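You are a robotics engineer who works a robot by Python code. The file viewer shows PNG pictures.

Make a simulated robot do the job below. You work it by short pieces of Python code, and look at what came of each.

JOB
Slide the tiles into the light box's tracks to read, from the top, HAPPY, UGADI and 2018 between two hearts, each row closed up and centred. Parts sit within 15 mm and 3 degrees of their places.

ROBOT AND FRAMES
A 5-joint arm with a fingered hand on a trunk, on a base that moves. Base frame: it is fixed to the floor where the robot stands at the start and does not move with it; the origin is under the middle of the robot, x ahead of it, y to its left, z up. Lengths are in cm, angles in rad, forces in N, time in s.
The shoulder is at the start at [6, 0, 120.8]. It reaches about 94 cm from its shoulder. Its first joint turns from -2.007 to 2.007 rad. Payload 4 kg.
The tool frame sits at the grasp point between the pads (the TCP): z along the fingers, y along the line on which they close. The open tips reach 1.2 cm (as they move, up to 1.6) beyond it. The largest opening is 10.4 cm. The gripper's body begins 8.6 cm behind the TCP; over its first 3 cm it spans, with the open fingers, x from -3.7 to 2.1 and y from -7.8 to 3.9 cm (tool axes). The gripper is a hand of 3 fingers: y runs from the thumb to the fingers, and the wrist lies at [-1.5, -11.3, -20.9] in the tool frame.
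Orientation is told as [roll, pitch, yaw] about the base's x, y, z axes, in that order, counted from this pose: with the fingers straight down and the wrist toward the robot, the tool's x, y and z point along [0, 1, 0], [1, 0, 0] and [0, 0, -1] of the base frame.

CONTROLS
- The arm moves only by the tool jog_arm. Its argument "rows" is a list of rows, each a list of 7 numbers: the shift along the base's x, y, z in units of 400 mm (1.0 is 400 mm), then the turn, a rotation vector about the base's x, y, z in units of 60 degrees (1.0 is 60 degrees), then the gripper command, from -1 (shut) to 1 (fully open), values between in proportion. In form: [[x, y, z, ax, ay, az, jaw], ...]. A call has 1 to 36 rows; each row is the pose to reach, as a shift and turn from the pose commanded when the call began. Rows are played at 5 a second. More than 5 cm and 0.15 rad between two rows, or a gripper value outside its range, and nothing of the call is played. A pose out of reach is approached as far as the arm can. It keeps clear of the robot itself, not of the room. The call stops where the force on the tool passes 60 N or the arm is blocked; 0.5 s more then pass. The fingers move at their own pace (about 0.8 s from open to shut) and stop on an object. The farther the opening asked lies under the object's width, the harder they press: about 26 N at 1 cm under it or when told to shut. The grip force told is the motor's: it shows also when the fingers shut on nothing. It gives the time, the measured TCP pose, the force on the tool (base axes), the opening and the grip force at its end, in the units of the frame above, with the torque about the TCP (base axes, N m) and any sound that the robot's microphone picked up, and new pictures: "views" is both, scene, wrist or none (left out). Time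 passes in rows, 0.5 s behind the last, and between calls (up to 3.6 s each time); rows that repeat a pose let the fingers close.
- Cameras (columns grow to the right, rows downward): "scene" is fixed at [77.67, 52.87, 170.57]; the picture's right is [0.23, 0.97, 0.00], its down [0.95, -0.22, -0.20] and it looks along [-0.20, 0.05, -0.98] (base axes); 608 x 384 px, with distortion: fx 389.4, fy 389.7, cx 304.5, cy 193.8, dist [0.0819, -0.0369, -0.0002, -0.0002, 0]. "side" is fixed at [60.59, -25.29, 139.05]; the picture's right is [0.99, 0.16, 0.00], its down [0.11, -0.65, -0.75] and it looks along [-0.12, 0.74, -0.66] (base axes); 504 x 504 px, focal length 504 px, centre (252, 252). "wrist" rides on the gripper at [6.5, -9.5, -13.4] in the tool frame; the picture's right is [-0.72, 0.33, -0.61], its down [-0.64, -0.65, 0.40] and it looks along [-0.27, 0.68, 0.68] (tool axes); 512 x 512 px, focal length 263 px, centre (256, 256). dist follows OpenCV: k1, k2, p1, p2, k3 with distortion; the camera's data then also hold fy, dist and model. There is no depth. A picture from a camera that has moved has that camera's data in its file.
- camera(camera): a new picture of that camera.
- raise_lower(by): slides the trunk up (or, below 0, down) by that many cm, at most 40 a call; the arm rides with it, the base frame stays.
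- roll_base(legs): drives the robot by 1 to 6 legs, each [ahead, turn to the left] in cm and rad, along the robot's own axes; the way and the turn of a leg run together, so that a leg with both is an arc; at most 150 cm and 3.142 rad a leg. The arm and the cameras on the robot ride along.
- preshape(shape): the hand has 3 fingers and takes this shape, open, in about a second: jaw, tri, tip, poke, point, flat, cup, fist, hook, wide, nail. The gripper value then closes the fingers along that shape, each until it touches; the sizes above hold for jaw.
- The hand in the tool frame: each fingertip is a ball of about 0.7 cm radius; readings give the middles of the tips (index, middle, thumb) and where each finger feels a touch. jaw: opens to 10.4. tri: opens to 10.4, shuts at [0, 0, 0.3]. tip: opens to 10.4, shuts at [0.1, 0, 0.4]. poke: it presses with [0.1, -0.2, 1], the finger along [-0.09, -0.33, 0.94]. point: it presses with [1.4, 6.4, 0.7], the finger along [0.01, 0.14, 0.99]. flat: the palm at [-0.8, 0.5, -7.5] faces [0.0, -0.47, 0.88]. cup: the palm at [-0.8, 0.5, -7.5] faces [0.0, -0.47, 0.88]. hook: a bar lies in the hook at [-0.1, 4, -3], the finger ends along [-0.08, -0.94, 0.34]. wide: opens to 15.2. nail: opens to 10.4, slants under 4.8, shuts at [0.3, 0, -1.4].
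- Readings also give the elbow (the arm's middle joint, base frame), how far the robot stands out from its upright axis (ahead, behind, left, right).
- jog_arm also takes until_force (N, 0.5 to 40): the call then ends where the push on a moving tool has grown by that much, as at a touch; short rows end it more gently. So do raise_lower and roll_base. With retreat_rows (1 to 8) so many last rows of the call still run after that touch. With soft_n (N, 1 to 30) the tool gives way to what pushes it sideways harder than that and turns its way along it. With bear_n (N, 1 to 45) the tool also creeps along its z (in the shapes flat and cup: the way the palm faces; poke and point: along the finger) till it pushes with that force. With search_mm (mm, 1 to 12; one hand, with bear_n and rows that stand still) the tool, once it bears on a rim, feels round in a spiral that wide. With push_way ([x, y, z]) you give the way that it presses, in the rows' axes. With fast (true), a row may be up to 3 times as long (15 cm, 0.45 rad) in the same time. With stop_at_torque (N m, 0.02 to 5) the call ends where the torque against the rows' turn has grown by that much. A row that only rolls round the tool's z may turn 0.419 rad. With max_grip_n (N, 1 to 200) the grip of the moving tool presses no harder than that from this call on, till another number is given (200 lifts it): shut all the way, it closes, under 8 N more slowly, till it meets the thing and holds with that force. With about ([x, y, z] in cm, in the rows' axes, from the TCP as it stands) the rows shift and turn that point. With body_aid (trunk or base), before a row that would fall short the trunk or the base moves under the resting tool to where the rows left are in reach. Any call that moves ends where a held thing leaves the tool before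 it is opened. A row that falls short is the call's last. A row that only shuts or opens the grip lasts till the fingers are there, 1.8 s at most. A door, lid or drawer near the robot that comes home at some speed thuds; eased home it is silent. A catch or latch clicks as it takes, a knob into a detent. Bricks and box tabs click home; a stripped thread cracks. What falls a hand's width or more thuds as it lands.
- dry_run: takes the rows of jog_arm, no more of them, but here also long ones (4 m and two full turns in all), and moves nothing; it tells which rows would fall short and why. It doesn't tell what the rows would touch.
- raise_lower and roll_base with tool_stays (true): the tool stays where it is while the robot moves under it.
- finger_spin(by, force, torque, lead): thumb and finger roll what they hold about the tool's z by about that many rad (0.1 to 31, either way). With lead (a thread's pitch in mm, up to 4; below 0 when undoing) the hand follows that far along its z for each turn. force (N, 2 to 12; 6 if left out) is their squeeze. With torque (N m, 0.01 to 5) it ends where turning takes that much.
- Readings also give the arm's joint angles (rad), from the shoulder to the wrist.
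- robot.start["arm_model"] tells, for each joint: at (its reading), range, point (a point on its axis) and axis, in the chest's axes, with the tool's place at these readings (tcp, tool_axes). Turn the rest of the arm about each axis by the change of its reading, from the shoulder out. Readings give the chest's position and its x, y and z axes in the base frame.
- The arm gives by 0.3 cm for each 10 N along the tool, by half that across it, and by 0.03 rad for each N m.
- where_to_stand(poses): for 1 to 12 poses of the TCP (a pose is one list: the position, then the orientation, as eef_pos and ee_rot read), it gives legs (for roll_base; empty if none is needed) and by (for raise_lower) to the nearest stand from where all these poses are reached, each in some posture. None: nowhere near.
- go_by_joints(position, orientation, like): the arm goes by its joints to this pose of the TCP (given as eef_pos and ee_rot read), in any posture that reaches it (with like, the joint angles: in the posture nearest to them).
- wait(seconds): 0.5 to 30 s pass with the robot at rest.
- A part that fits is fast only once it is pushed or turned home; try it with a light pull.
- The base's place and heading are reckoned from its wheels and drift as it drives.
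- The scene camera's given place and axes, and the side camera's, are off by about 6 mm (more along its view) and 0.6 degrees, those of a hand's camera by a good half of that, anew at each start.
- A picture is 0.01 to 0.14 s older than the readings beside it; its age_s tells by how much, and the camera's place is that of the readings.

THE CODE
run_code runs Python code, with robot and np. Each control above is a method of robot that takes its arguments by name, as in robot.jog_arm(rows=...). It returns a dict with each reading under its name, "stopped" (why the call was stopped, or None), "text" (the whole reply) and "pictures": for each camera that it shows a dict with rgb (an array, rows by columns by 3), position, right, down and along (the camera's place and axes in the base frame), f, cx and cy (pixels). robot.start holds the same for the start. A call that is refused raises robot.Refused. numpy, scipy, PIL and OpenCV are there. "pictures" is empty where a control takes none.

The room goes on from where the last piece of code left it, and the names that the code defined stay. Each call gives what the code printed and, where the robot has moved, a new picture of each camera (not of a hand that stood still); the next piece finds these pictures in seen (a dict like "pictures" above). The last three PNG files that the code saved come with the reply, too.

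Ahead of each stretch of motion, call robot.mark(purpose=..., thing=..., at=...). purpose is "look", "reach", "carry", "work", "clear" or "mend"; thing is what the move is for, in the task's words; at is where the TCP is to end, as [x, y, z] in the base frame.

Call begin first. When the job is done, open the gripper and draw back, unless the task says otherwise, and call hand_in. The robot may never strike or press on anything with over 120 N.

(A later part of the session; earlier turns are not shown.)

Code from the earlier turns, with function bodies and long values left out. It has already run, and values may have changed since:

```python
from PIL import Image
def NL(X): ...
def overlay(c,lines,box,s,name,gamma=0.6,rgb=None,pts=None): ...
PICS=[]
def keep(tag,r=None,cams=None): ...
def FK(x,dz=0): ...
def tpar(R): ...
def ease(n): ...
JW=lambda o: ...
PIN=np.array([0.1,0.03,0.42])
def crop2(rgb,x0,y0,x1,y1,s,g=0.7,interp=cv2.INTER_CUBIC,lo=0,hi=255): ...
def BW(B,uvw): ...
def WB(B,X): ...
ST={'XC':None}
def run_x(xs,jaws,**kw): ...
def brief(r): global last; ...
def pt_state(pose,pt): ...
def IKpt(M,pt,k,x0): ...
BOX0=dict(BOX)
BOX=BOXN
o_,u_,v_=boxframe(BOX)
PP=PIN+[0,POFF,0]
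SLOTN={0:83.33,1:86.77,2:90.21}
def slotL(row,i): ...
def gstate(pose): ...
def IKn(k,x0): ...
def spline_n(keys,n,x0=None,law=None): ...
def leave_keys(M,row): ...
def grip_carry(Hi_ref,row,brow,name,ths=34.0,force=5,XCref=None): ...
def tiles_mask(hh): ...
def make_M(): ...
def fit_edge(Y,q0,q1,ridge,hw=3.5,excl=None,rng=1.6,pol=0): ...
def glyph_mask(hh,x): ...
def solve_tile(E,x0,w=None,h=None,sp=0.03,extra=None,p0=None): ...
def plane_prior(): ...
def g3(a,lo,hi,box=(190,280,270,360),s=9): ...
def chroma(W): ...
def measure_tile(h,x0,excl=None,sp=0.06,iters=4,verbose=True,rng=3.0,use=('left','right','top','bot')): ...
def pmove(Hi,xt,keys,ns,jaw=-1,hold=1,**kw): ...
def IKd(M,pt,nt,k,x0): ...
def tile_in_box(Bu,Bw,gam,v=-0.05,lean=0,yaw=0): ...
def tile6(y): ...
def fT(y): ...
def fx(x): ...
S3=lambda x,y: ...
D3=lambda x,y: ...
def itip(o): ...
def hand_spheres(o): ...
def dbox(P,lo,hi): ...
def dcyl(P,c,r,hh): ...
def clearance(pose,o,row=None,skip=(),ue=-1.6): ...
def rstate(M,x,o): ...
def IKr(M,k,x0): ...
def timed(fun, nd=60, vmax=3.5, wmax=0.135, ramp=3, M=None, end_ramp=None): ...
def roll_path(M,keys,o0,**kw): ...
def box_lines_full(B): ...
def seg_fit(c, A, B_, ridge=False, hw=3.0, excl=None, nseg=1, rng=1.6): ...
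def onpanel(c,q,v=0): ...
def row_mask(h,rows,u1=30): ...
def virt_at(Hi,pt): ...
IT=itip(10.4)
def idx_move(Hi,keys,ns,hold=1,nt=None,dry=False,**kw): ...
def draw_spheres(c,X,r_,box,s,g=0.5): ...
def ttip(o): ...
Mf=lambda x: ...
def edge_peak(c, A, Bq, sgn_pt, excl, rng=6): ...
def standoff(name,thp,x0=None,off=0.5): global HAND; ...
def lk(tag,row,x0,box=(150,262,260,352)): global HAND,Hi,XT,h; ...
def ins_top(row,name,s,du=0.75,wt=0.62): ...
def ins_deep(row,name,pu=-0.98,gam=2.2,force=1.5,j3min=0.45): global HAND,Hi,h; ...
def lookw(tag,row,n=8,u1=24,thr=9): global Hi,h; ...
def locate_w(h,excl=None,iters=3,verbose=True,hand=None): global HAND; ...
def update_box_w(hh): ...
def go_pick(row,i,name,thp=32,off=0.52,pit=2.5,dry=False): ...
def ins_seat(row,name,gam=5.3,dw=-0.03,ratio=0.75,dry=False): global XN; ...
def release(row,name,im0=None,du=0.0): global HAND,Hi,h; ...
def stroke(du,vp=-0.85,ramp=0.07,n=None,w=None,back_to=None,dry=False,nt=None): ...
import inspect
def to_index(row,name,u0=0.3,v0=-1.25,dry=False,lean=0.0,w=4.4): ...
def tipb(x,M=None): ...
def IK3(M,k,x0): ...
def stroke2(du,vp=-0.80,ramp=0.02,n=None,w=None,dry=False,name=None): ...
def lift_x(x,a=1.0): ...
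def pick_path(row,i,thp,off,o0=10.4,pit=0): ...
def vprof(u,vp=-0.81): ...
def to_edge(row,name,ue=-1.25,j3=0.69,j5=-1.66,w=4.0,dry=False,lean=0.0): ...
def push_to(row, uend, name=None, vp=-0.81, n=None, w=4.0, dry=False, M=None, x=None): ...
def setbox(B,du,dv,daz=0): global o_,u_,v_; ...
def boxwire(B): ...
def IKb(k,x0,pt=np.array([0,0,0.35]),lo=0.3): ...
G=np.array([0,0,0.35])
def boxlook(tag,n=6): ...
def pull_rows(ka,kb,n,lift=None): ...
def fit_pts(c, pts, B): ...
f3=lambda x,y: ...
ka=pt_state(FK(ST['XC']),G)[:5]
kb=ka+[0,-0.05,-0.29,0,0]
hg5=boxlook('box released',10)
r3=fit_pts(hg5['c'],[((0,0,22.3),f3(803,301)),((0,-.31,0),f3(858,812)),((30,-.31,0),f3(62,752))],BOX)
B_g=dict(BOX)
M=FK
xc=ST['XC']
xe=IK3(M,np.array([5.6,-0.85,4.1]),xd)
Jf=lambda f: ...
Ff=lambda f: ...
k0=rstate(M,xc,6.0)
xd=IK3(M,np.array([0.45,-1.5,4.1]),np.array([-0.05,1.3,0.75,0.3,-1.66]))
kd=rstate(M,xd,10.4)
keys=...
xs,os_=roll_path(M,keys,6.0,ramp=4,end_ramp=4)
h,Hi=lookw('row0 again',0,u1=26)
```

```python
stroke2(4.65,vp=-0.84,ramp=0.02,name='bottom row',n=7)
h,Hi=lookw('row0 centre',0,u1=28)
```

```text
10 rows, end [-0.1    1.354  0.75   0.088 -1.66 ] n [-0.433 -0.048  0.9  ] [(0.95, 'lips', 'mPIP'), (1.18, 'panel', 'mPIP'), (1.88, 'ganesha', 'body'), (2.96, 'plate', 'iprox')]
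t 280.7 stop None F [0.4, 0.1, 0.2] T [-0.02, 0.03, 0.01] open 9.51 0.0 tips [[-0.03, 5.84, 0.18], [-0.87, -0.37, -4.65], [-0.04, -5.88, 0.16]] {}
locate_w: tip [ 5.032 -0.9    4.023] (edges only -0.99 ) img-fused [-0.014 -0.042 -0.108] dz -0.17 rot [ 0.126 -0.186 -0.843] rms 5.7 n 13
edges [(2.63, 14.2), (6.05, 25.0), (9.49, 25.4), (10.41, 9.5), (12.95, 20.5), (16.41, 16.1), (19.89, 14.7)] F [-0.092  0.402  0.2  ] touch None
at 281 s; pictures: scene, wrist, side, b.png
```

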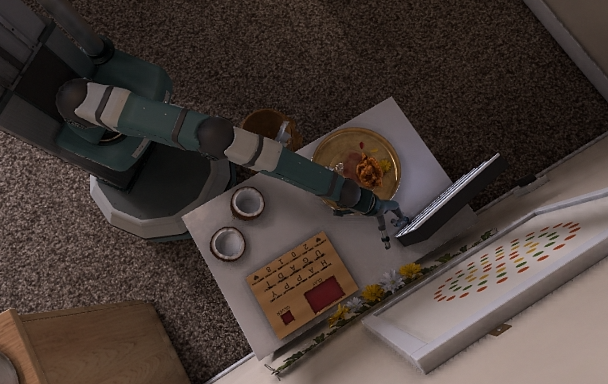

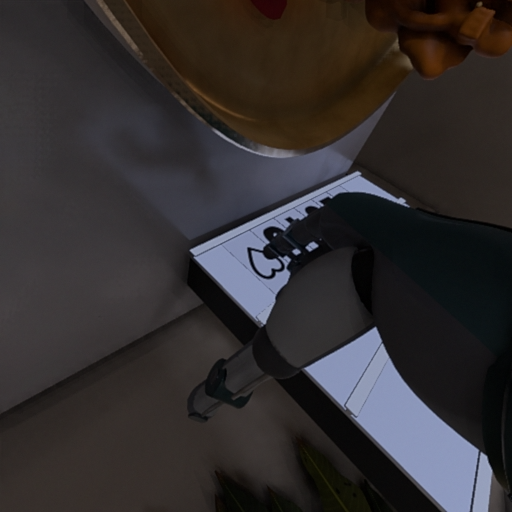

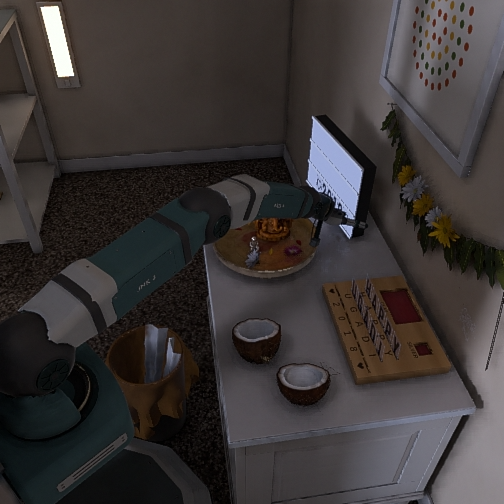

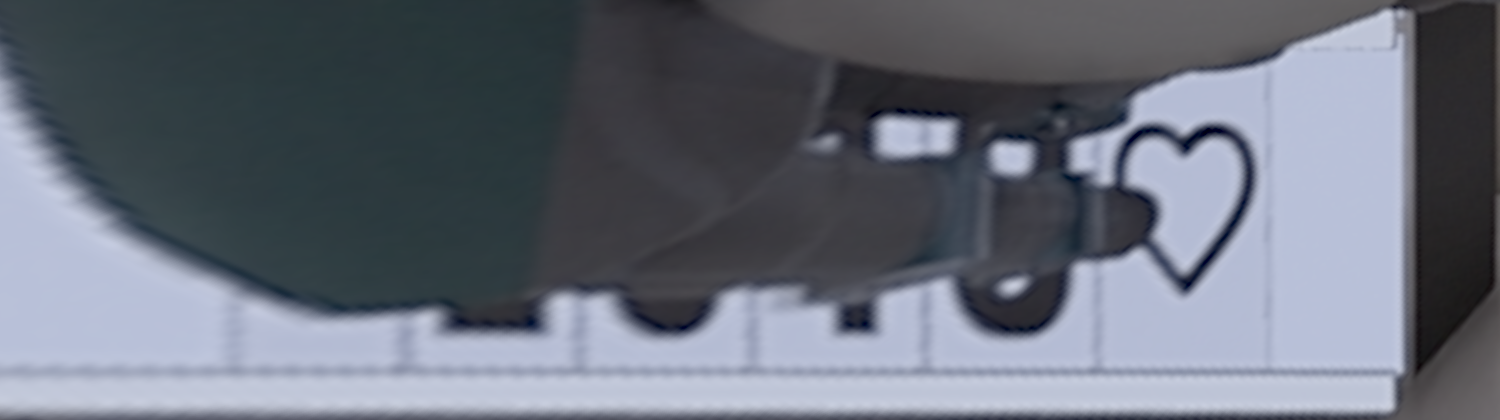

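```python
def move3(keys,name=None,purpose='reach',hold=0):
    M=virt_at(Hi,IT); x=ST['XC']; xs=[]
    for k in keys: x=IK3(M,np.array(k,float),x); xs.append(x)
    if name: robot.mark(purpose=purpose,thing=name,at=[float(v) for v in FK(xs[-1])[0]])
    return run_x(xs+xs[-1:]*hold,1.0)
def hop_back(u1,name,v1=-1.1,w=None):
    k0=tipb(ST['XC'],virt_at(Hi,IT)); w=k0[2] if w is None else w; m=max(3,int(np.ceil(1.5+abs(k0[0]-u1)*0.7))); f=(1-np.cos(np.arange(1,m+1)/m*np.pi))/2
    keys=[(k0[0],k0[1]-0.45,k0[2]-0.1)]+[(k0[0]+(u1-k0[0])*a,-1.6 if j<m-1 else -1.35,k0[2]+(w-k0[2])*a) for j,a in enumerate(f)]+[(u1+0.02,v1,w)]
    move3(keys,name)
hop_back(1.6,'bottom row',w=4.0); h,Hi=lookw('row0 edge',0,u1=28)
```

```text
t 282.8 stop None F [0.1, -0.7, 0.7] T [0.01, -0.03, -0.01] open 9.79 0.0 tips [[-0.03, 5.84, 0.18], [-0.87, -0.37, -4.65], [-0.04, -5.88, 0.16]] {}
locate_w: tip [ 1.681 -1.031  3.998] (edges only -1.08 ) img-fused [ 0.009 -0.053 -0.09 ] dz -0.13 rot [ 0.041 -0.241 -0.761] rms 5.5 n 14
edges [(2.65, 18.3), (6.05, 23.9), (8.61, 16.7), (9.49, 23.4)] F [-0.669 -0.228  0.7  ] touch None
at 283 s; pictures: scene, wrist, side, b.png
```

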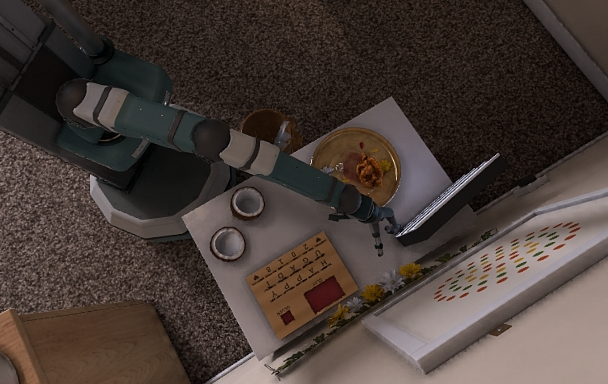

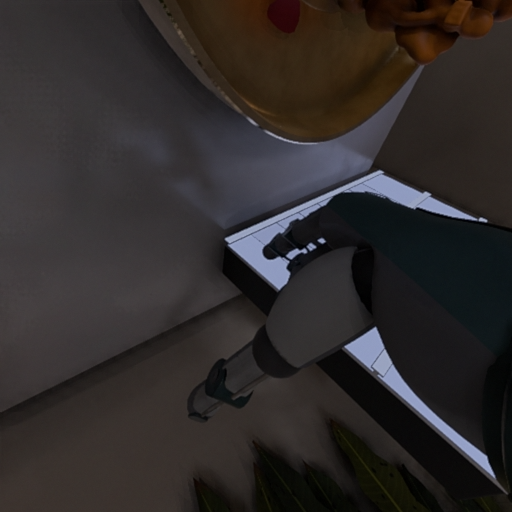

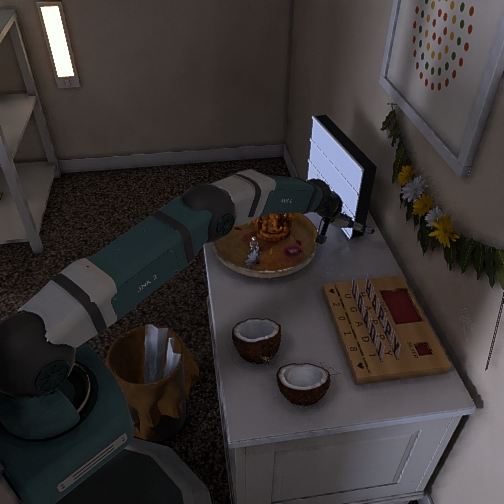

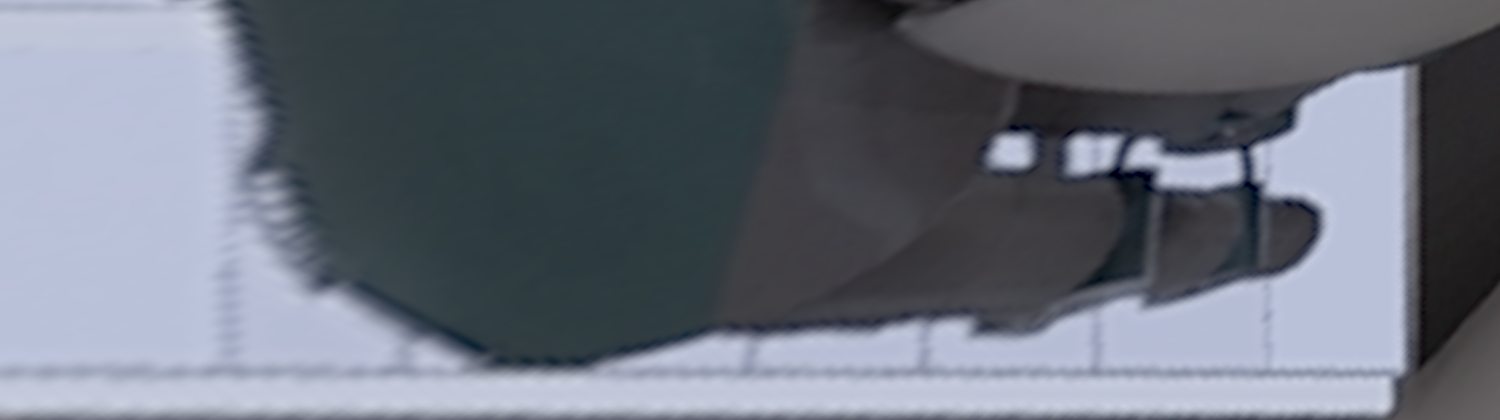

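```python
stroke2(2.62,vp=-0.81,ramp=0.02,name='bottom row')
h,Hi=lookw('row0 centre2',0,u1=28)
```

```text
7 rows, end [-0.093  1.346  0.75   0.122 -1.66 ] n [-0.456 -0.045  0.889] [(0.86, 'lips', 'mPIP'), (1.09, 'panel', 'mPIP'), (2.25, 'ganesha', 'body'), (3.08, 'plate', 'iprox')]
t 284.6 stop None F [0.6, -0.5, 0.3] T [0.0, 0.01, -0.02] open 9.79 0.0 tips [[-0.03, 5.84, 0.18], [-0.87, -0.37, -4.65], [-0.04, -5.88, 0.16]] {'touch': [[-0.35, 5.95, 0.75], None, None]}
locate_w: tip [ 4.308 -0.834  3.958] (edges only -0.89 ) img-fused [ 0.056 -0.01  -0.05 ] dz -0.11 rot [ 0.109 -0.201 -0.774] rms 5.5 n 13
edges [(4.57, 20.5), (7.97, 25.1), (11.43, 25.3), (14.87, 19.9), (18.37, 15.7), (21.87, 10.9)] F [-0.718  0.308  0.3  ] touch [[-0.35, 5.95, 0.75], None, None]
at 285 s; pictures: scene, wrist, side, b.png
```

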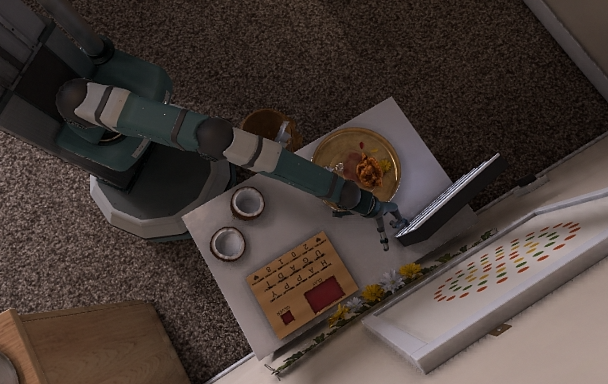

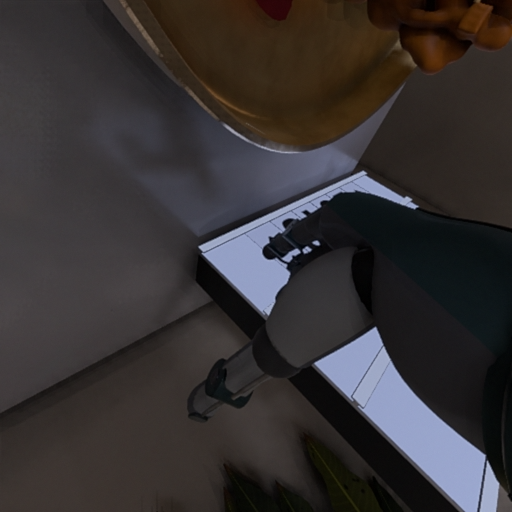

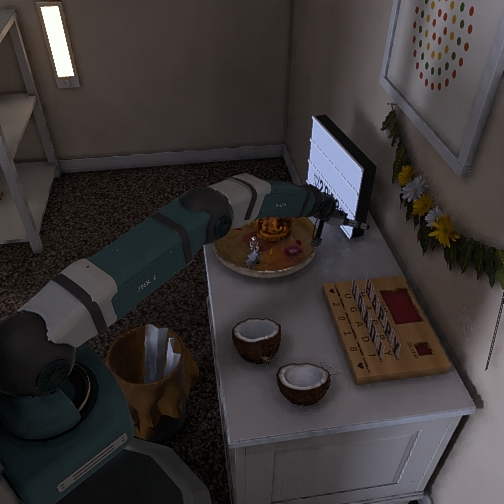

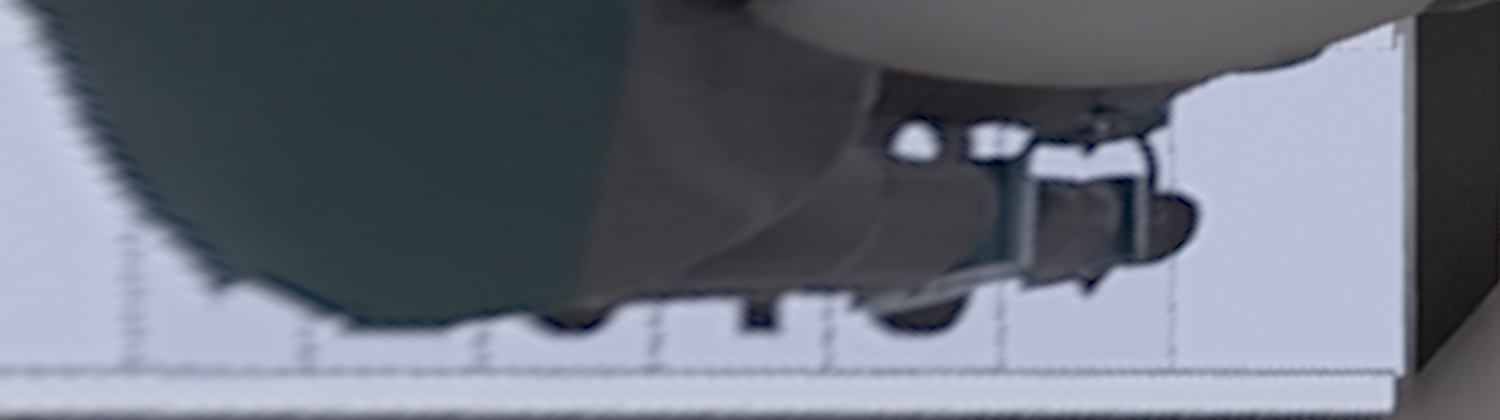

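```python
Hi=update_box_w(h)
def tile_clear(pose,o,tiles):
    p,R=pose; C,r,nm=hand_spheres(o); Pn=np.array([NL(x) for x in p+C@R.T]); out=[]
    for row,i in tiles:
        L=slotL(row,i)-0.1; d=dbox(Pn,(SLOTN[row]-0.1,L-1.71,50),(SLOTN[row]+0.1,L+1.71,58.6))-r; j=int(np.argmin(d)); out.append((round(float(d[j]),2),(row,i),nm[j],Pn[j].round(1)))
    return sorted(out,key=lambda t:t[0])
for row,thp,pit in ((0,32,2.5),(0,30,0),(1,32,2.5),(1,36,2.5),(1,36,6)):
    for i in range(6 if row==0 else 5):
        x=IKn(np.array([SLOTN[row],slotL(row,i)-1.7+0.5,57.35,thp,pit]),np.array([0.3,1.3,0.9,0.1,0.8]))
        print(row,i,thp,pit,'az %.1f'%gstate(FK(x))[5],tile_clear(FK(x),1.6,[(row+1,j) for j in range(5)])[0],tile_clear(FK(x),1.6,[(row,j) for j in range(i+1,6 if row==0 else 5)])[:1])
```

```text
box now: shift [0.27  1.134] az 27.16
0 0 32 2.5 az -7.5 (-0.27, (1, 1), 'mPIP', array([86. , 32.1, 58.9])) [(0.03, (0, 1), 'mDIP', array([83.4, 32.5, 59.5]))]
0 1 32 2.5 az -11.0 (-0.08, (1, 2), 'mPIP', array([85.8, 27.7, 58.9])) [(0.03, (0, 2), 'mDIP', array([83.2, 28.3, 59.5]))]
0 2 32 2.5 az -14.7 (0.16, (1, 3), 'mPIP', array([85.5, 23.2, 58.9])) [(0.05, (0, 3), 'mDIP', array([83. , 24. , 59.5]))]
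0 3 32 2.5 az -18.7 (0.42, (1, 4), 'mPIP', array([85.3, 18.8, 58.9])) [(-0.08, (0, 4), 'mmid', array([84.1, 19.3, 59.1]))]
0 4 32 2.5 az -22.7 (0.97, (1, 4), 'iDIP', array([84.9, 16.6, 59.1])) [(-0.25, (0, 5), 'mmid', array([83.8, 15. , 59.1]))]
0 5 32 2.5 az -27.0 (2.36, (1, 4), 'itip', array([84.5, 13.5, 57.4])) []
0 0 30 0 az -7.2 (-0.35, (1, 1), 'mPIP', array([86.1, 32.2, 58.8])) [(0.12, (0, 1), 'mDIP', array([83.5, 32.6, 59.6]))]
0 1 30 0 az -10.7 (-0.17, (1, 2), 'mPIP', array([85.9, 27.7, 58.8])) [(0.11, (0, 2), 'mDIP', array([83.3, 28.3, 59.6]))]
0 2 30 0 az -14.4 (0.06, (1, 3), 'mPIP', array([85.6, 23.3, 58.8])) [(0.11, (0, 3), 'mDIP', array([83.2, 24. , 59.6]))]
0 3 30 0 az -18.4 (0.32, (1, 4), 'mPIP', array([85.4, 18.8, 58.8])) [(0.02, (0, 4), 'mmid', array([84.2, 19.4, 59.1]))]
0 4 30 0 az -22.4 (0.86, (1, 4), 'iDIP', array([85. , 16.7, 59.1])) [(-0.16, (0, 5), 'mmid', array([83.9, 15. , 59.1]))]
0 5 30 0 az -26.7 (2.36, (1, 4), 'itip', array([84.5, 13.5, 57.3])) []
1 0 32 2.5 az -10.5 (-0.11, (2, 1), 'mPIP', array([89.3, 29.8, 58.9])) [(0.03, (1, 1), 'mDIP', array([86.7, 30.4, 59.5]))]
1 1 32 2.5 az -13.9 (0.11, (2, 2), 'mPIP', array([89. , 25.4, 58.9])) [(0.05, (1, 2), 'mDIP', array([86.5, 26.1, 59.5]))]
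1 2 32 2.5 az -17.6 (0.35, (2, 3), 'mPIP', array([88.8, 21. , 58.9])) [(-0.03, (1, 3), 'mmid', array([87.6, 21.5, 59.1]))]
1 3 32 2.5 az -21.4 (0.6, (2, 4), 'mPIP', array([88.5, 16.6, 58.9])) [(-0.2, (1, 4), 'mmid', array([87.3, 17.1, 59.1]))]
1 4 32 2.5 az -25.4 (1.43, (2, 4), 'itip', array([87.9, 15.7, 57.4])) []
1 0 36 2.5 az -13.4 (0.05, (2, 1), 'mPIP', array([89.1, 29.6, 58.7])) [(-0.17, (1, 1), 'mDIP', array([86.5, 30.3, 59.3]))]
1 1 36 2.5 az -16.9 (0.29, (2, 2), 'mPIP', array([88.8, 25.2, 58.7])) [(-0.12, (1, 2), 'mmid', array([87.6, 25.7, 58.9]))]
1 2 36 2.5 az -20.6 (0.54, (2, 3), 'mPIP', array([88.6, 20.8, 58.7])) [(-0.32, (1, 3), 'mmid', array([87.4, 21.3, 58.9]))]
1 3 36 2.5 az -24.4 (0.82, (2, 4), 'mPIP', array([88.3, 16.4, 58.7])) [(-0.5, (1, 4), 'mmid', array([87.1, 17. , 58.9]))]
1 4 36 2.5 az -28.3 (1.46, (2, 4), 'itip', array([87.9, 15.6, 57.4])) []
1 0 36 6 az -11.8 (0.06, (2, 1), 'mPIP', array([89.1, 29.7, 58.8])) [(-0.13, (1, 1), 'mDIP', array([86.5, 30.3, 59.3]))]
1 1 36 6 az -15.3 (0.28, (2, 2), 'mPIP', array([88.9, 25.3, 58.8])) [(-0.07, (1, 2), 'mmid', array([87.6, 25.7, 59. ]))]
1 2 36 6 az -19.0 (0.53, (2, 3), 'mPIP', array([88.6, 20.9, 58.8])) [(-0.25, (1, 3), 'mmid', array([87.4, 21.4, 59. ]))]
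1 3 36 6 az -22.8 (0.8, (2, 4), 'mPIP', array([88.3, 16.5, 58.8])) [(-0.41, (1, 4), 'mmid', array([87.1, 17.1, 59. ]))]
1 4 36 6 az -26.7 (1.45, (2, 4), 'itip', array([87.9, 15.6, 57.5])) []
at 285 s; pictures: none, as the robot has not moved
```

```python
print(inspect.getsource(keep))
for hh in (PICS.values() if isinstance(PICS,dict) else PICS):
    if isinstance(hh,dict) and 'xt' in hh and 'img' in hh:
        tag=hh.get('tag',[k for k,v in PICS.items() if v is hh][0] if isinstance(PICS,dict) else '')
        print(tag,np.degrees(hh['xt'][:3]).round(1),hh['xt'][3:].round(2),np.degrees(tpar(hh['img'][1])).round(1))
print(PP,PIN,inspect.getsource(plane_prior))
```

```text
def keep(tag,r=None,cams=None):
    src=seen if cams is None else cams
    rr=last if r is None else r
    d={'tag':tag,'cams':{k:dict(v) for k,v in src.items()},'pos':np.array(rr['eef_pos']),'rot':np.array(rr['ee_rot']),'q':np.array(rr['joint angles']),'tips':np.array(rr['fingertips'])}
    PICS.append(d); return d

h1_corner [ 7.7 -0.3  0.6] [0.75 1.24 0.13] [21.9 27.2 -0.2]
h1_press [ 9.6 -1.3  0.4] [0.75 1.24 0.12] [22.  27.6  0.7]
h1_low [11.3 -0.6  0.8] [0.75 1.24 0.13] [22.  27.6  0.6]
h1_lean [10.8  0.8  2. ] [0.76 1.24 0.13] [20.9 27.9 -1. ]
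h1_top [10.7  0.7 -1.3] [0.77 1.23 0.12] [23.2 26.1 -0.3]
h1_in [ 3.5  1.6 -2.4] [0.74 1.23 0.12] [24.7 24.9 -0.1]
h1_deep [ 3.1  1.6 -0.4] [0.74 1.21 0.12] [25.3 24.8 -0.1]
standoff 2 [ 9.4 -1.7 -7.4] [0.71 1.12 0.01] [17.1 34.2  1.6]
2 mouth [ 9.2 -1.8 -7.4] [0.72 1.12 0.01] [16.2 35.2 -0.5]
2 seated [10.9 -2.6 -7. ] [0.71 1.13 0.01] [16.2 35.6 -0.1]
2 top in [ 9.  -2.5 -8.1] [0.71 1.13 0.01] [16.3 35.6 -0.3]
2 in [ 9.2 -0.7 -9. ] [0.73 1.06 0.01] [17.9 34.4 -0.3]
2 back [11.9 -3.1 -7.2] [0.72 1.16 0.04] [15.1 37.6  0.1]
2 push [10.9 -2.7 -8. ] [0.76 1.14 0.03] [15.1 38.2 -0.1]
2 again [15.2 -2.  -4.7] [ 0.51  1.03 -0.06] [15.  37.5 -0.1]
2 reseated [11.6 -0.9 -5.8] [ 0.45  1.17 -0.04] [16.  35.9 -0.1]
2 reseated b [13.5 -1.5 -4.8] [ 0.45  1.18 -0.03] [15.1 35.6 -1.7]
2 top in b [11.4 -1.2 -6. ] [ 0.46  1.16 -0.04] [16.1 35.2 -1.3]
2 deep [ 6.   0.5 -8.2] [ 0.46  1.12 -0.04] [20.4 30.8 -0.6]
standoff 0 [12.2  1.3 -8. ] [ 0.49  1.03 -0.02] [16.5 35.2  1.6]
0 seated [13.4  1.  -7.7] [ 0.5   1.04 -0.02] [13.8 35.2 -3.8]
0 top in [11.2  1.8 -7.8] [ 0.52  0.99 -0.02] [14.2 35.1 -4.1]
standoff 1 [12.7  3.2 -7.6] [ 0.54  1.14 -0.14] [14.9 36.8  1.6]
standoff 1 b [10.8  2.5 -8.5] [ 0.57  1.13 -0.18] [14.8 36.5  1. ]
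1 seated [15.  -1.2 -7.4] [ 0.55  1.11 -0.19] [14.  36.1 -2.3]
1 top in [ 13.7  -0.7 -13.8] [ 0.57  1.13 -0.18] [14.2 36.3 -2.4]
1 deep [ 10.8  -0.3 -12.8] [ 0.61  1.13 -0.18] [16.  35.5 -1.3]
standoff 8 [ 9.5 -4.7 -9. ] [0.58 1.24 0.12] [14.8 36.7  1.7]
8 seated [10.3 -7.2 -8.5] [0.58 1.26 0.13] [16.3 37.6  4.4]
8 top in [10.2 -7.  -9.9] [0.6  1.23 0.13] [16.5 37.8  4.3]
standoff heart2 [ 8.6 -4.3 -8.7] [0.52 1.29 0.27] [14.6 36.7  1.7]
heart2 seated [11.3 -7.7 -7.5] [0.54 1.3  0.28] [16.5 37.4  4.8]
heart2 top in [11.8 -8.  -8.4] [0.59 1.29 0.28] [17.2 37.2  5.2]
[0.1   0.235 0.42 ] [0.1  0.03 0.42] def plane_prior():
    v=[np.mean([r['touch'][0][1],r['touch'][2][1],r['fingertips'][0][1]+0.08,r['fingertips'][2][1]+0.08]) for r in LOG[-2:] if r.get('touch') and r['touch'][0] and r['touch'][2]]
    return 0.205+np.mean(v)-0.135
at 285 s; pictures: none, as the robot has not moved
```

```python
def grip_carry(row,brow,name,ths=36.5,force=5,pit=1.5):
    x=ST['XC']; ST['M']=make_M(); g=gstate(FK(x))[:5]; M=ST['M']; z0=row*BOX['pitch']
    def key(k): return gstate(FK(IKpt(M,PP,np.array(k),x)))[:5]
    end=key((-4.9,-0.85,6.75+z0,ths,pit)); pre=key((-7.5,-1.9,7.9+z0,ths,pit-0.2))
    keys=[g+[0,0,1.9,0,0],g+[0,0.4,3.3,0,0]]
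    Lm=max(g[1]+3.5,38.5); keys+=[np.array([g[0]-0.2,Lm,g[2]+3.8+(0.45 if Lm-g[1]<6 else 0.62)*z0+0.6,g[3]*.6+ths*.4,0.5*(g[4]+pit)])]
    keys+=[pre,end]
    dist=sum(np.linalg.norm((np.array(b)-np.array(a))[:3]) for a,b in zip([g]+keys[:-1],keys)); n=int(np.clip(9+dist/3.2,16,30))
    u=np.arange(1,n+1)/n; law=u**3*(10-15*u+6*u*u)*0.6+0.4*ease(n)
    xs=spline_n(keys,n,law=law)
    cl=sorted([[c_ for c_ in clearance(M(x_),0.0) if c_[1] not in('btiles','board')][0] for x_ in xs]); print(n,'rows; clearance',cl[:2]); assert cl[0][0]>1.0
    run_x([x]*4,[JW(1.0),-1,-1,-1],max_grip_n=force)
    if last.get('touch') is None or last['touch'][0] is None or last['touch'][2] is None: print('NO TOUCH'); return None
    robot.mark(purpose='carry',thing=name,at=[float(v) for v in BW(BOX,(-1.1,-0.3,6.5+z0))])
    run_x(xs+xs[-1:],-1); return True
hp=go_pick(1,0,'tile U',thp=32,off=0.48,pit=2.5)
```

```text
27 rows; least clearance [(0.97, 'panel', 'itip'), (1.5, 'panel', 'itip'), (1.72, 'ganesha', 'body')] first [-0.046 -0.397 -0.412]
t 290.2 stop None F [-0.4, -0.1, -0.2] T [-0.01, 0.0, 0.01] open 1.6 0.0 tips [[0.11, 1.45, 0.36], [-0.88, -0.41, -4.81], [0.02, -1.63, 0.31]] {}
  measured-planned [ 0.064 -0.127  0.036 -0.318 -0.018  0.146]
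  pinch [ 86.803  33.331  57.444  32.052   2.666 -10.49 ]
at 290 s; pictures: scene, wrist, side, a.png
```

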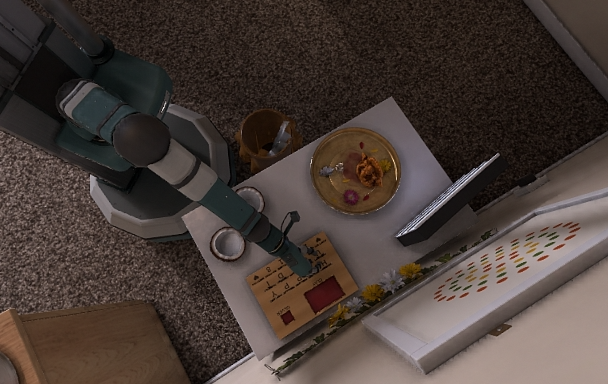

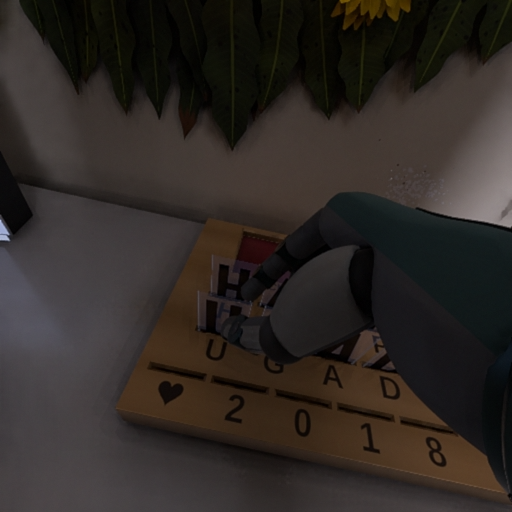

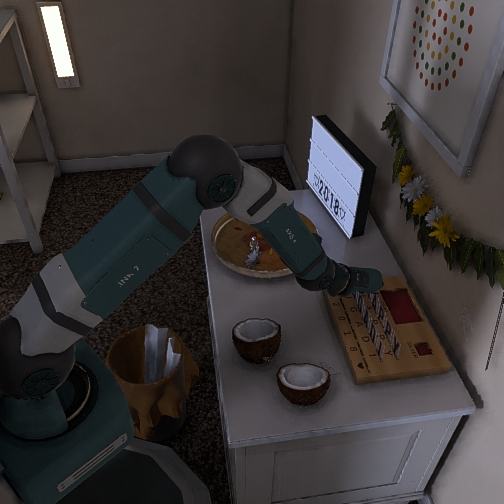

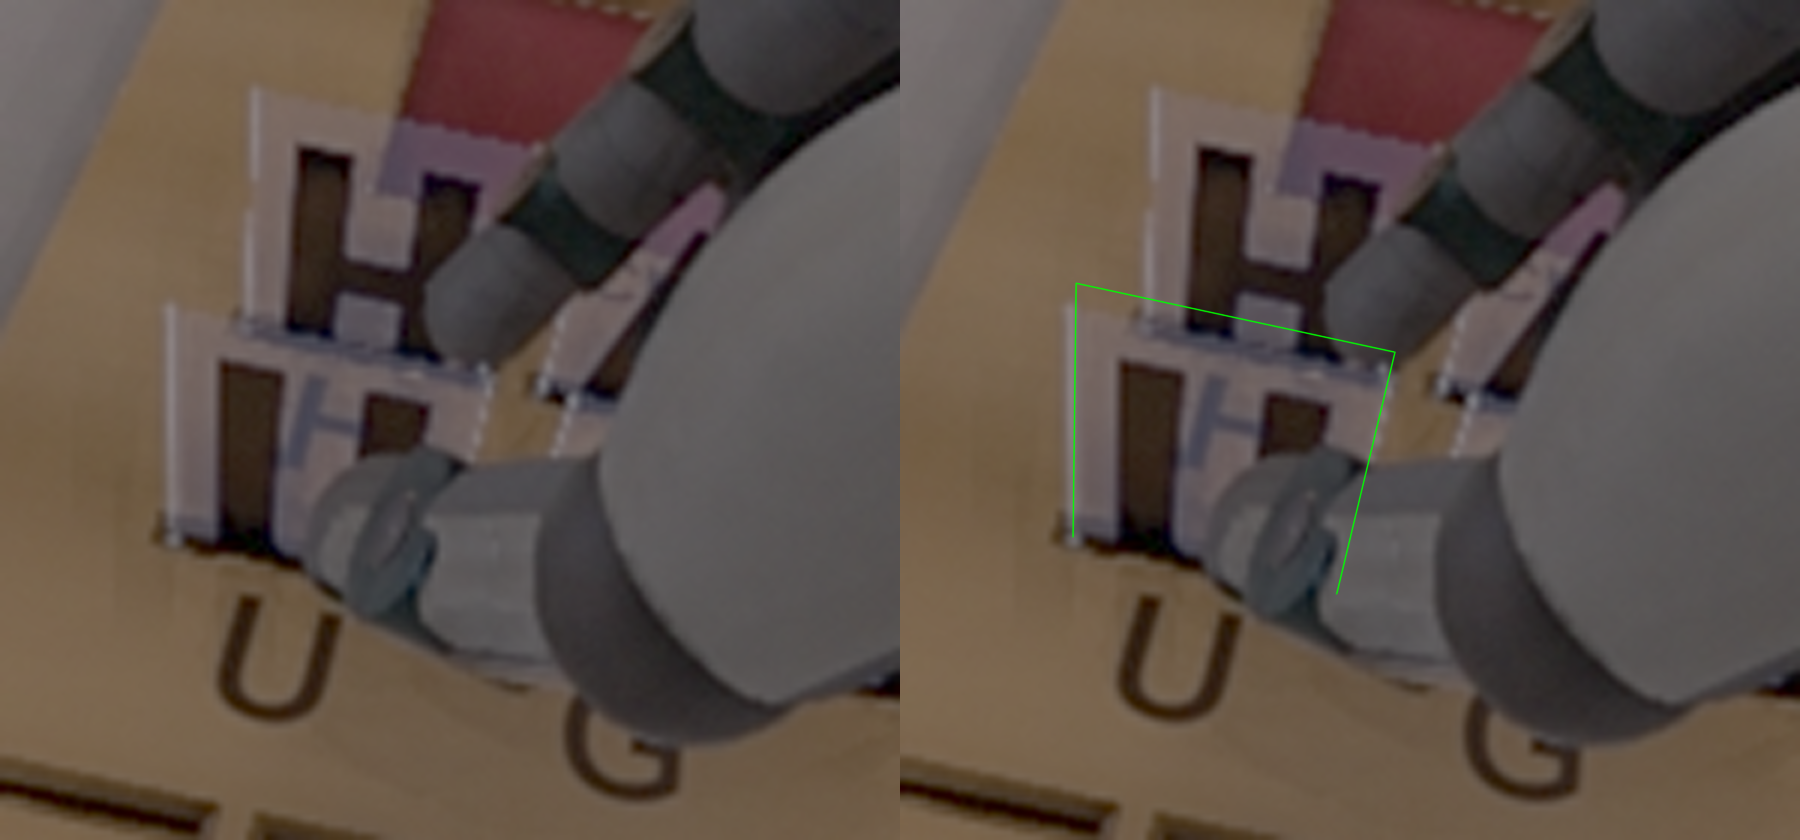

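```python
if grip_carry(1,1,'tile U',ths=36.5): hs,Hi,XT,TPL=standoff('U',32,off=0.42)
```

```text
17 rows; clearance [(2.68, 'flower', 'iMCP'), (2.7, 'flower', 'iMCP')]
t 292.5 stop None F [-0.5, 0.4, -0.4] T [-0.02, 0.0, -0.02] open 0.0 4.9 tips [[0.1, 0.47, 0.39], [-0.87, -0.45, -5.09], [0.04, -0.75, 0.31]] {'mean force': [-0.02, -0.07, 0.18], 'touch': [[0.09, 0.02, 0.25], None, [0.15, -0.11, 0.42]]}
t 296.5 stop None F [-0.4, 0.2, -0.5] T [0.02, 0.02, -0.03] open 0.0 4.8 tips [[0.1, 0.47, 0.39], [-0.93, -0.31, -5.68], [0.04, -0.75, 0.31]] {'touch': [[0.15, 0.07, 0.45], None, [0.06, -0.12, 0.32]]}
locate: rms 4.9 pinch in box [-4.9   -1.349 14.21 ] img-fused [-0.056 -0.345  0.277] rot [ 0.252 -0.39  -0.191]
  measured-planned [ 0.091 -0.064  0.018 -0.21  -0.117  0.033]
box now: shift [0.405 1.44 ] az 27.35
tile: ypr [10.644  3.975 -9.657] grip [ 0.384 -0.652 -0.   ] prior 0.022 chi2 9.8 sd [0.488 0.236] 0.049 edge sd {'left': 0.28, 'right': 0.14, 'top': 0.54, 'bot': 0.11}
pinch [ -4.9    -1.349  14.21   36.781   1.924 -12.83 ]
  T [-1.834 -1.102 13.783]  B [-1.412 -0.112  7.231]  BR [-4.82 -0.28  6.99]  TR [-5.24 -1.27 13.54]  P [-4.9   -1.349 14.21 ]  gamma 4.1  yaw -2.83  pitch 8.36
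at 296 s; pictures: scene, wrist, side, a.png
```

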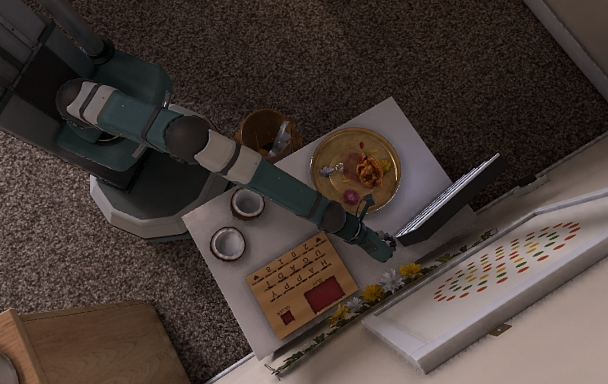

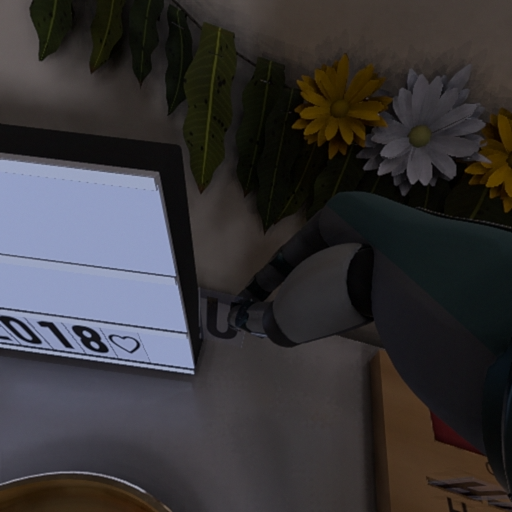

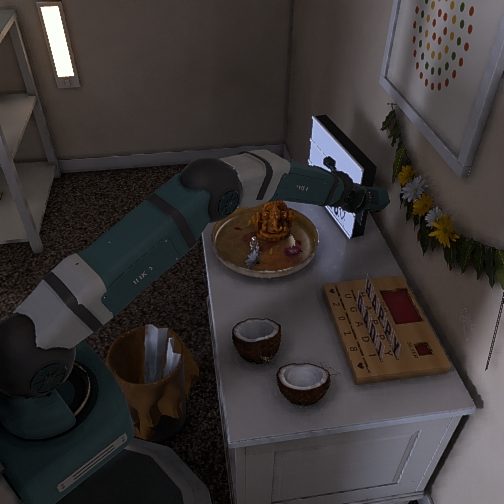

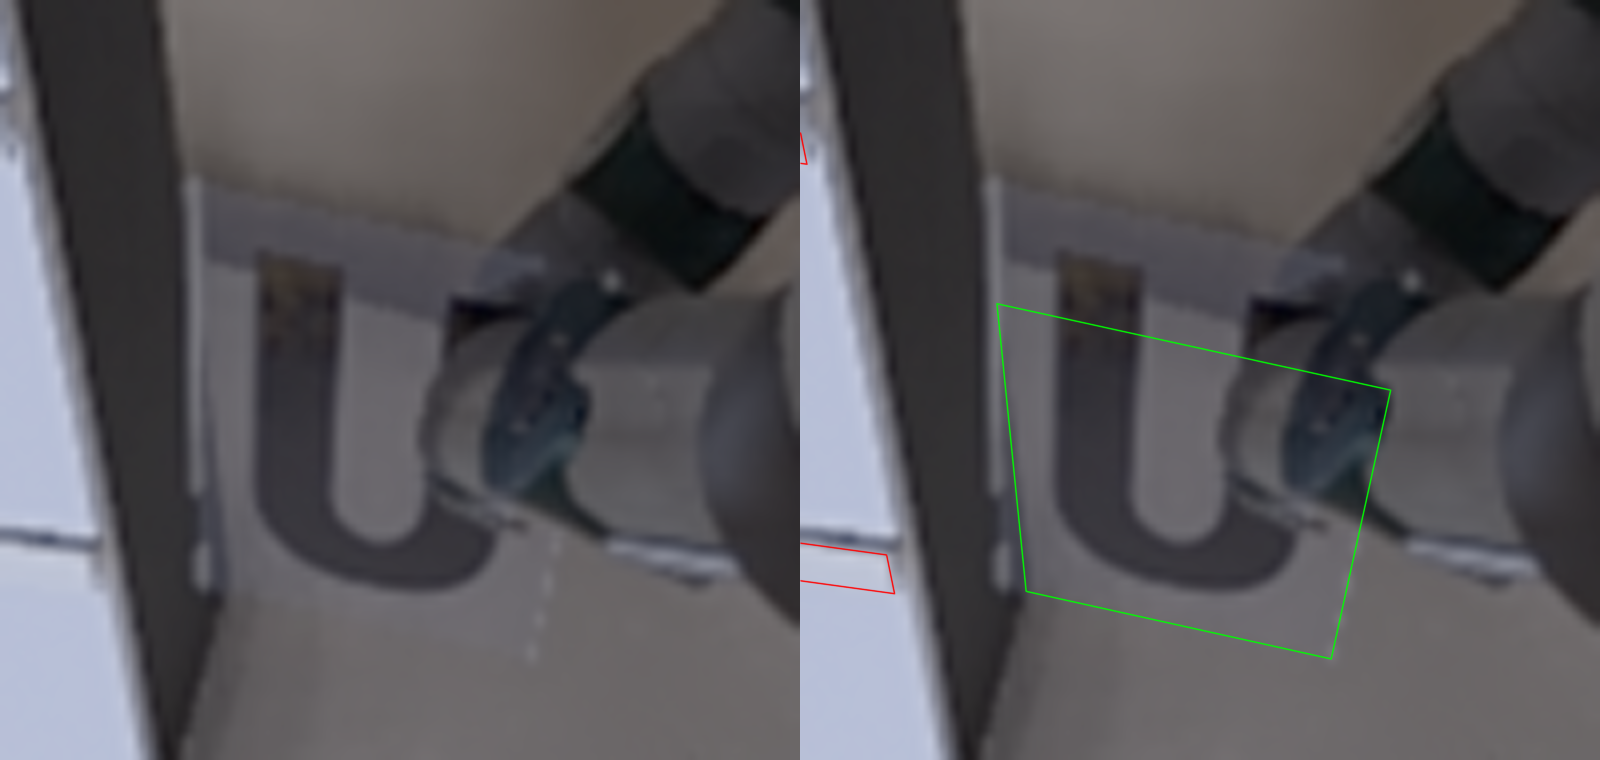

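```python
print(BOX)
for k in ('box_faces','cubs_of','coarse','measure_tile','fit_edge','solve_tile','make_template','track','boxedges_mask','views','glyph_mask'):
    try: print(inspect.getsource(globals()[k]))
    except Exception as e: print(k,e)
overlay(hs['wi'],box_lines_full(BOX)+boxwire(BOX),(60,130,220,390),6,'a.png')
Image.fromarray(crop2(hs['w']['rgb'],60,130,220,390,6,0.6)).save('b.png')
```

```text
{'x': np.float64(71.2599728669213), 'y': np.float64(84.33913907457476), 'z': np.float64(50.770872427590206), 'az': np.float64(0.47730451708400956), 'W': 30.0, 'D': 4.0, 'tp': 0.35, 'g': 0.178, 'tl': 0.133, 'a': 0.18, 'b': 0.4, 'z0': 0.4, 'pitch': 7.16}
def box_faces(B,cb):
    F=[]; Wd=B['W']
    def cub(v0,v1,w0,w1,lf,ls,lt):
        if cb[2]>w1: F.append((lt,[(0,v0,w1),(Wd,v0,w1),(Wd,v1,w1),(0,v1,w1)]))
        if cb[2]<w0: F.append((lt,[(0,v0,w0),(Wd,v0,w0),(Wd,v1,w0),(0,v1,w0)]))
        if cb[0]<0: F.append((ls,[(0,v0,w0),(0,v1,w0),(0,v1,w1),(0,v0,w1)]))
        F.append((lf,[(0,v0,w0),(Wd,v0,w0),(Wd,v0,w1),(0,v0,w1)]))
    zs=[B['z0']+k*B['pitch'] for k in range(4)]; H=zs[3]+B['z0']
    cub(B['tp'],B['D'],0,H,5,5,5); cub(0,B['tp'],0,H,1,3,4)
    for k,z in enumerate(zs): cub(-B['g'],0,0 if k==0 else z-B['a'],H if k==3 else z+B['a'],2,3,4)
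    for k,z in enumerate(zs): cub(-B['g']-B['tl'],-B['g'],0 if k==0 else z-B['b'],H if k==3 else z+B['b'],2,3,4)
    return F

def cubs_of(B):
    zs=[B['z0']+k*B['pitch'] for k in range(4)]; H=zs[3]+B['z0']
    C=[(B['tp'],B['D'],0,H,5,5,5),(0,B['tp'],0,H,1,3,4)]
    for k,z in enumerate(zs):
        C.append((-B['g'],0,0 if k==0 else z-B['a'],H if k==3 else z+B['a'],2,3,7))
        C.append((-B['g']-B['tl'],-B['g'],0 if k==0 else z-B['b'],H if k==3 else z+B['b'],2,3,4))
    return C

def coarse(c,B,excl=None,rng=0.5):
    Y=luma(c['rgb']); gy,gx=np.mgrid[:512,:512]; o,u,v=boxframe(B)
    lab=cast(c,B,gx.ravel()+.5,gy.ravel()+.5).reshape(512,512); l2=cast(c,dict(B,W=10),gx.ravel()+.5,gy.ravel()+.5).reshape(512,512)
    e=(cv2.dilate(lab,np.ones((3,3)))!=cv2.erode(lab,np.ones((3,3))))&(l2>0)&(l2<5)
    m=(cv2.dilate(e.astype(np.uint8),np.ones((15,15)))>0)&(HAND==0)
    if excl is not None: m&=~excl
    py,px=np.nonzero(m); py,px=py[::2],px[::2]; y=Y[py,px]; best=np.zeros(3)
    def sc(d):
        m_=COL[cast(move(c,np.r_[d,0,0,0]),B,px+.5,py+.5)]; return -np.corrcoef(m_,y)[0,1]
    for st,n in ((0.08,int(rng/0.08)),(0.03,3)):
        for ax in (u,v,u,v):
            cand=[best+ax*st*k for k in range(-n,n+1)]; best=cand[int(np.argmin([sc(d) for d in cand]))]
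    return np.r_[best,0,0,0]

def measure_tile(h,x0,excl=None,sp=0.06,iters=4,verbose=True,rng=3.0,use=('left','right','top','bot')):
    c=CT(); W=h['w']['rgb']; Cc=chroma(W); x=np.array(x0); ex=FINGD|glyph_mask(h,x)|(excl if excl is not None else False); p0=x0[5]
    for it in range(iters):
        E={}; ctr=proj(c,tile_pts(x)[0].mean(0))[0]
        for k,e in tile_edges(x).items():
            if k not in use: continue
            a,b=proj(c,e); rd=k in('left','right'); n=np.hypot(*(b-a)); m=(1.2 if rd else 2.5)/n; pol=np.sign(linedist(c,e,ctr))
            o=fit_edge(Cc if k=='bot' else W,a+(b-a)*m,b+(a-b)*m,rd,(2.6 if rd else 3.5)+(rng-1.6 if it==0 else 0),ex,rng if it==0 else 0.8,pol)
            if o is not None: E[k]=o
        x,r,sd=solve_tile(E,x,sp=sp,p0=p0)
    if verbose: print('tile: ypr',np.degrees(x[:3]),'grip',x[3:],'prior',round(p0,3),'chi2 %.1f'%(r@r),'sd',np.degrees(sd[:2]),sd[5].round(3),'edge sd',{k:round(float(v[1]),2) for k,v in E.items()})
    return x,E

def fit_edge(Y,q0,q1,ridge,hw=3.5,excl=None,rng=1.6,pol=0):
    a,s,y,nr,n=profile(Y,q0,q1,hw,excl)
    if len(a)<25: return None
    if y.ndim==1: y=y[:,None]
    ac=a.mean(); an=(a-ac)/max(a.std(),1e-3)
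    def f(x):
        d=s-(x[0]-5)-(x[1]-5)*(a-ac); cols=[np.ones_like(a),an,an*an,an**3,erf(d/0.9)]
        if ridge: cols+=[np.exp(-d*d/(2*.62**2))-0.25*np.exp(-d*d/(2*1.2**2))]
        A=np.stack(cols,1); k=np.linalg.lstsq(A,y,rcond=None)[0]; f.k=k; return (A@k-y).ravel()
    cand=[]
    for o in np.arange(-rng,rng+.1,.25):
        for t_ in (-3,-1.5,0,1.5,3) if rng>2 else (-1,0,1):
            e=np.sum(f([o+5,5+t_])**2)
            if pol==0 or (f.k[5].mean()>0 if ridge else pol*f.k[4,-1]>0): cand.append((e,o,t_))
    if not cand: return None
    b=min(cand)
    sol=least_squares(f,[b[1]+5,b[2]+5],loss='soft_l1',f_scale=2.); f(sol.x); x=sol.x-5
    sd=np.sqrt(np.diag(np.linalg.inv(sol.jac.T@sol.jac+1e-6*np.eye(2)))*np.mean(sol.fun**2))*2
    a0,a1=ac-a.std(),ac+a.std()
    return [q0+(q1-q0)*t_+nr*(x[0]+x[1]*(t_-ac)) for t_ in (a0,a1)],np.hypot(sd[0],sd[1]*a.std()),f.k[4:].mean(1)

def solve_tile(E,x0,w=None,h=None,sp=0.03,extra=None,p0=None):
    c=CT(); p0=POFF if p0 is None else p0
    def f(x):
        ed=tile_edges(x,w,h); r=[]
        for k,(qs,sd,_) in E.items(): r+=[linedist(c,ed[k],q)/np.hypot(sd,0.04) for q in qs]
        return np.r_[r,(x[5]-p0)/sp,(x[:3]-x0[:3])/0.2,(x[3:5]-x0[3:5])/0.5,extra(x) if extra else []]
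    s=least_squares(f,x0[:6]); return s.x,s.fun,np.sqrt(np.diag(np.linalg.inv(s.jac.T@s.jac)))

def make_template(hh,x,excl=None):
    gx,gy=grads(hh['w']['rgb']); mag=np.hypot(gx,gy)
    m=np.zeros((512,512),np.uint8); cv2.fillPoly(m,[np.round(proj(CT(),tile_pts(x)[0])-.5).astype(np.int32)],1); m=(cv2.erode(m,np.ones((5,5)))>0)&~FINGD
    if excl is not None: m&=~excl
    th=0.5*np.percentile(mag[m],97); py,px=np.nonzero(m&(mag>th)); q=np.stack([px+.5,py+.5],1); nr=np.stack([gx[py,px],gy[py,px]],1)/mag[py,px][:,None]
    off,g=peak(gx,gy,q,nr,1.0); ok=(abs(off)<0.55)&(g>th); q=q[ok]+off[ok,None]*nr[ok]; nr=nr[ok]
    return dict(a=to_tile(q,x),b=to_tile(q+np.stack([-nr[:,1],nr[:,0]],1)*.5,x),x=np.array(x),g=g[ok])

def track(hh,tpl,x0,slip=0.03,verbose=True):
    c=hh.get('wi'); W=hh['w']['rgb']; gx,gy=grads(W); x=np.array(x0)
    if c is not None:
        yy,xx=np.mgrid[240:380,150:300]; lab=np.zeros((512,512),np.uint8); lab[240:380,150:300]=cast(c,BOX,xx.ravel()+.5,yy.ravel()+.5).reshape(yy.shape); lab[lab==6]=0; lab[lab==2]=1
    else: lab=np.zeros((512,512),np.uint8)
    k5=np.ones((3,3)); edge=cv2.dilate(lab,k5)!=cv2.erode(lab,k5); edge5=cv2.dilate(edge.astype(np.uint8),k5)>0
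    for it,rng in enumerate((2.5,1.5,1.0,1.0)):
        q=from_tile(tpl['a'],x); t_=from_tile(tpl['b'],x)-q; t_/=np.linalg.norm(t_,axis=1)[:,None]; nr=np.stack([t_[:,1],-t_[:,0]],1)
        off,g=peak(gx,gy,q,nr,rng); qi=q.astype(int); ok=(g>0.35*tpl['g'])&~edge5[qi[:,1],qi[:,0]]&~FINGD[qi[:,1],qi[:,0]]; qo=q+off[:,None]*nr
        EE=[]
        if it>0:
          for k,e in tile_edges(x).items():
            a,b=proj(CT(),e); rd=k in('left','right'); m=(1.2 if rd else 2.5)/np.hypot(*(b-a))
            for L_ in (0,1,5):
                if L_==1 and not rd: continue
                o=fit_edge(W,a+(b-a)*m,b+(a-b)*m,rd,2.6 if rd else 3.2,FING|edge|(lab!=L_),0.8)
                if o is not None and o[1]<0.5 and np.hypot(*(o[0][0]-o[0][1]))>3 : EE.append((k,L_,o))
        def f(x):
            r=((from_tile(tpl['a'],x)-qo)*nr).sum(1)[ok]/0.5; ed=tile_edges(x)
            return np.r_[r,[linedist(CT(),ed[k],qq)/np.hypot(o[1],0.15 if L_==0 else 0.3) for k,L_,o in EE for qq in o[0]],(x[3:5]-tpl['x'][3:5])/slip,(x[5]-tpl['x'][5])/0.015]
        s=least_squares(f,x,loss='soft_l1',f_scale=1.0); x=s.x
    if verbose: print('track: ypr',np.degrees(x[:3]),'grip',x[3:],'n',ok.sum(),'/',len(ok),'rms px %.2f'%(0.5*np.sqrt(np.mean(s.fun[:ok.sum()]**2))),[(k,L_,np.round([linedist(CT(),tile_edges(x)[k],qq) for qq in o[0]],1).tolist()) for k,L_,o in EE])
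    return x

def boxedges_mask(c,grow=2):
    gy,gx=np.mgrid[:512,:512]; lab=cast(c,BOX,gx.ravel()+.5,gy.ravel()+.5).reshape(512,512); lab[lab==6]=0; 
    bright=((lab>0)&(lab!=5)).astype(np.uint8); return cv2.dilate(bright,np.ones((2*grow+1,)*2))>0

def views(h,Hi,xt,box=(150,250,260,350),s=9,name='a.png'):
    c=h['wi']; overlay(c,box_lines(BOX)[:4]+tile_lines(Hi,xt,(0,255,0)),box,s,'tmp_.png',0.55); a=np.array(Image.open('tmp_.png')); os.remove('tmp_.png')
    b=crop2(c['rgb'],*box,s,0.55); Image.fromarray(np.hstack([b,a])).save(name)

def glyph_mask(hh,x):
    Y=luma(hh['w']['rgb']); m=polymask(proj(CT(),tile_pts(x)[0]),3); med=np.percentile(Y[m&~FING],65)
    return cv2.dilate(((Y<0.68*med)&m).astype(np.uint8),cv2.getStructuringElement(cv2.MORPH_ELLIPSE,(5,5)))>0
at 296 s; pictures: a.png, b.png
```

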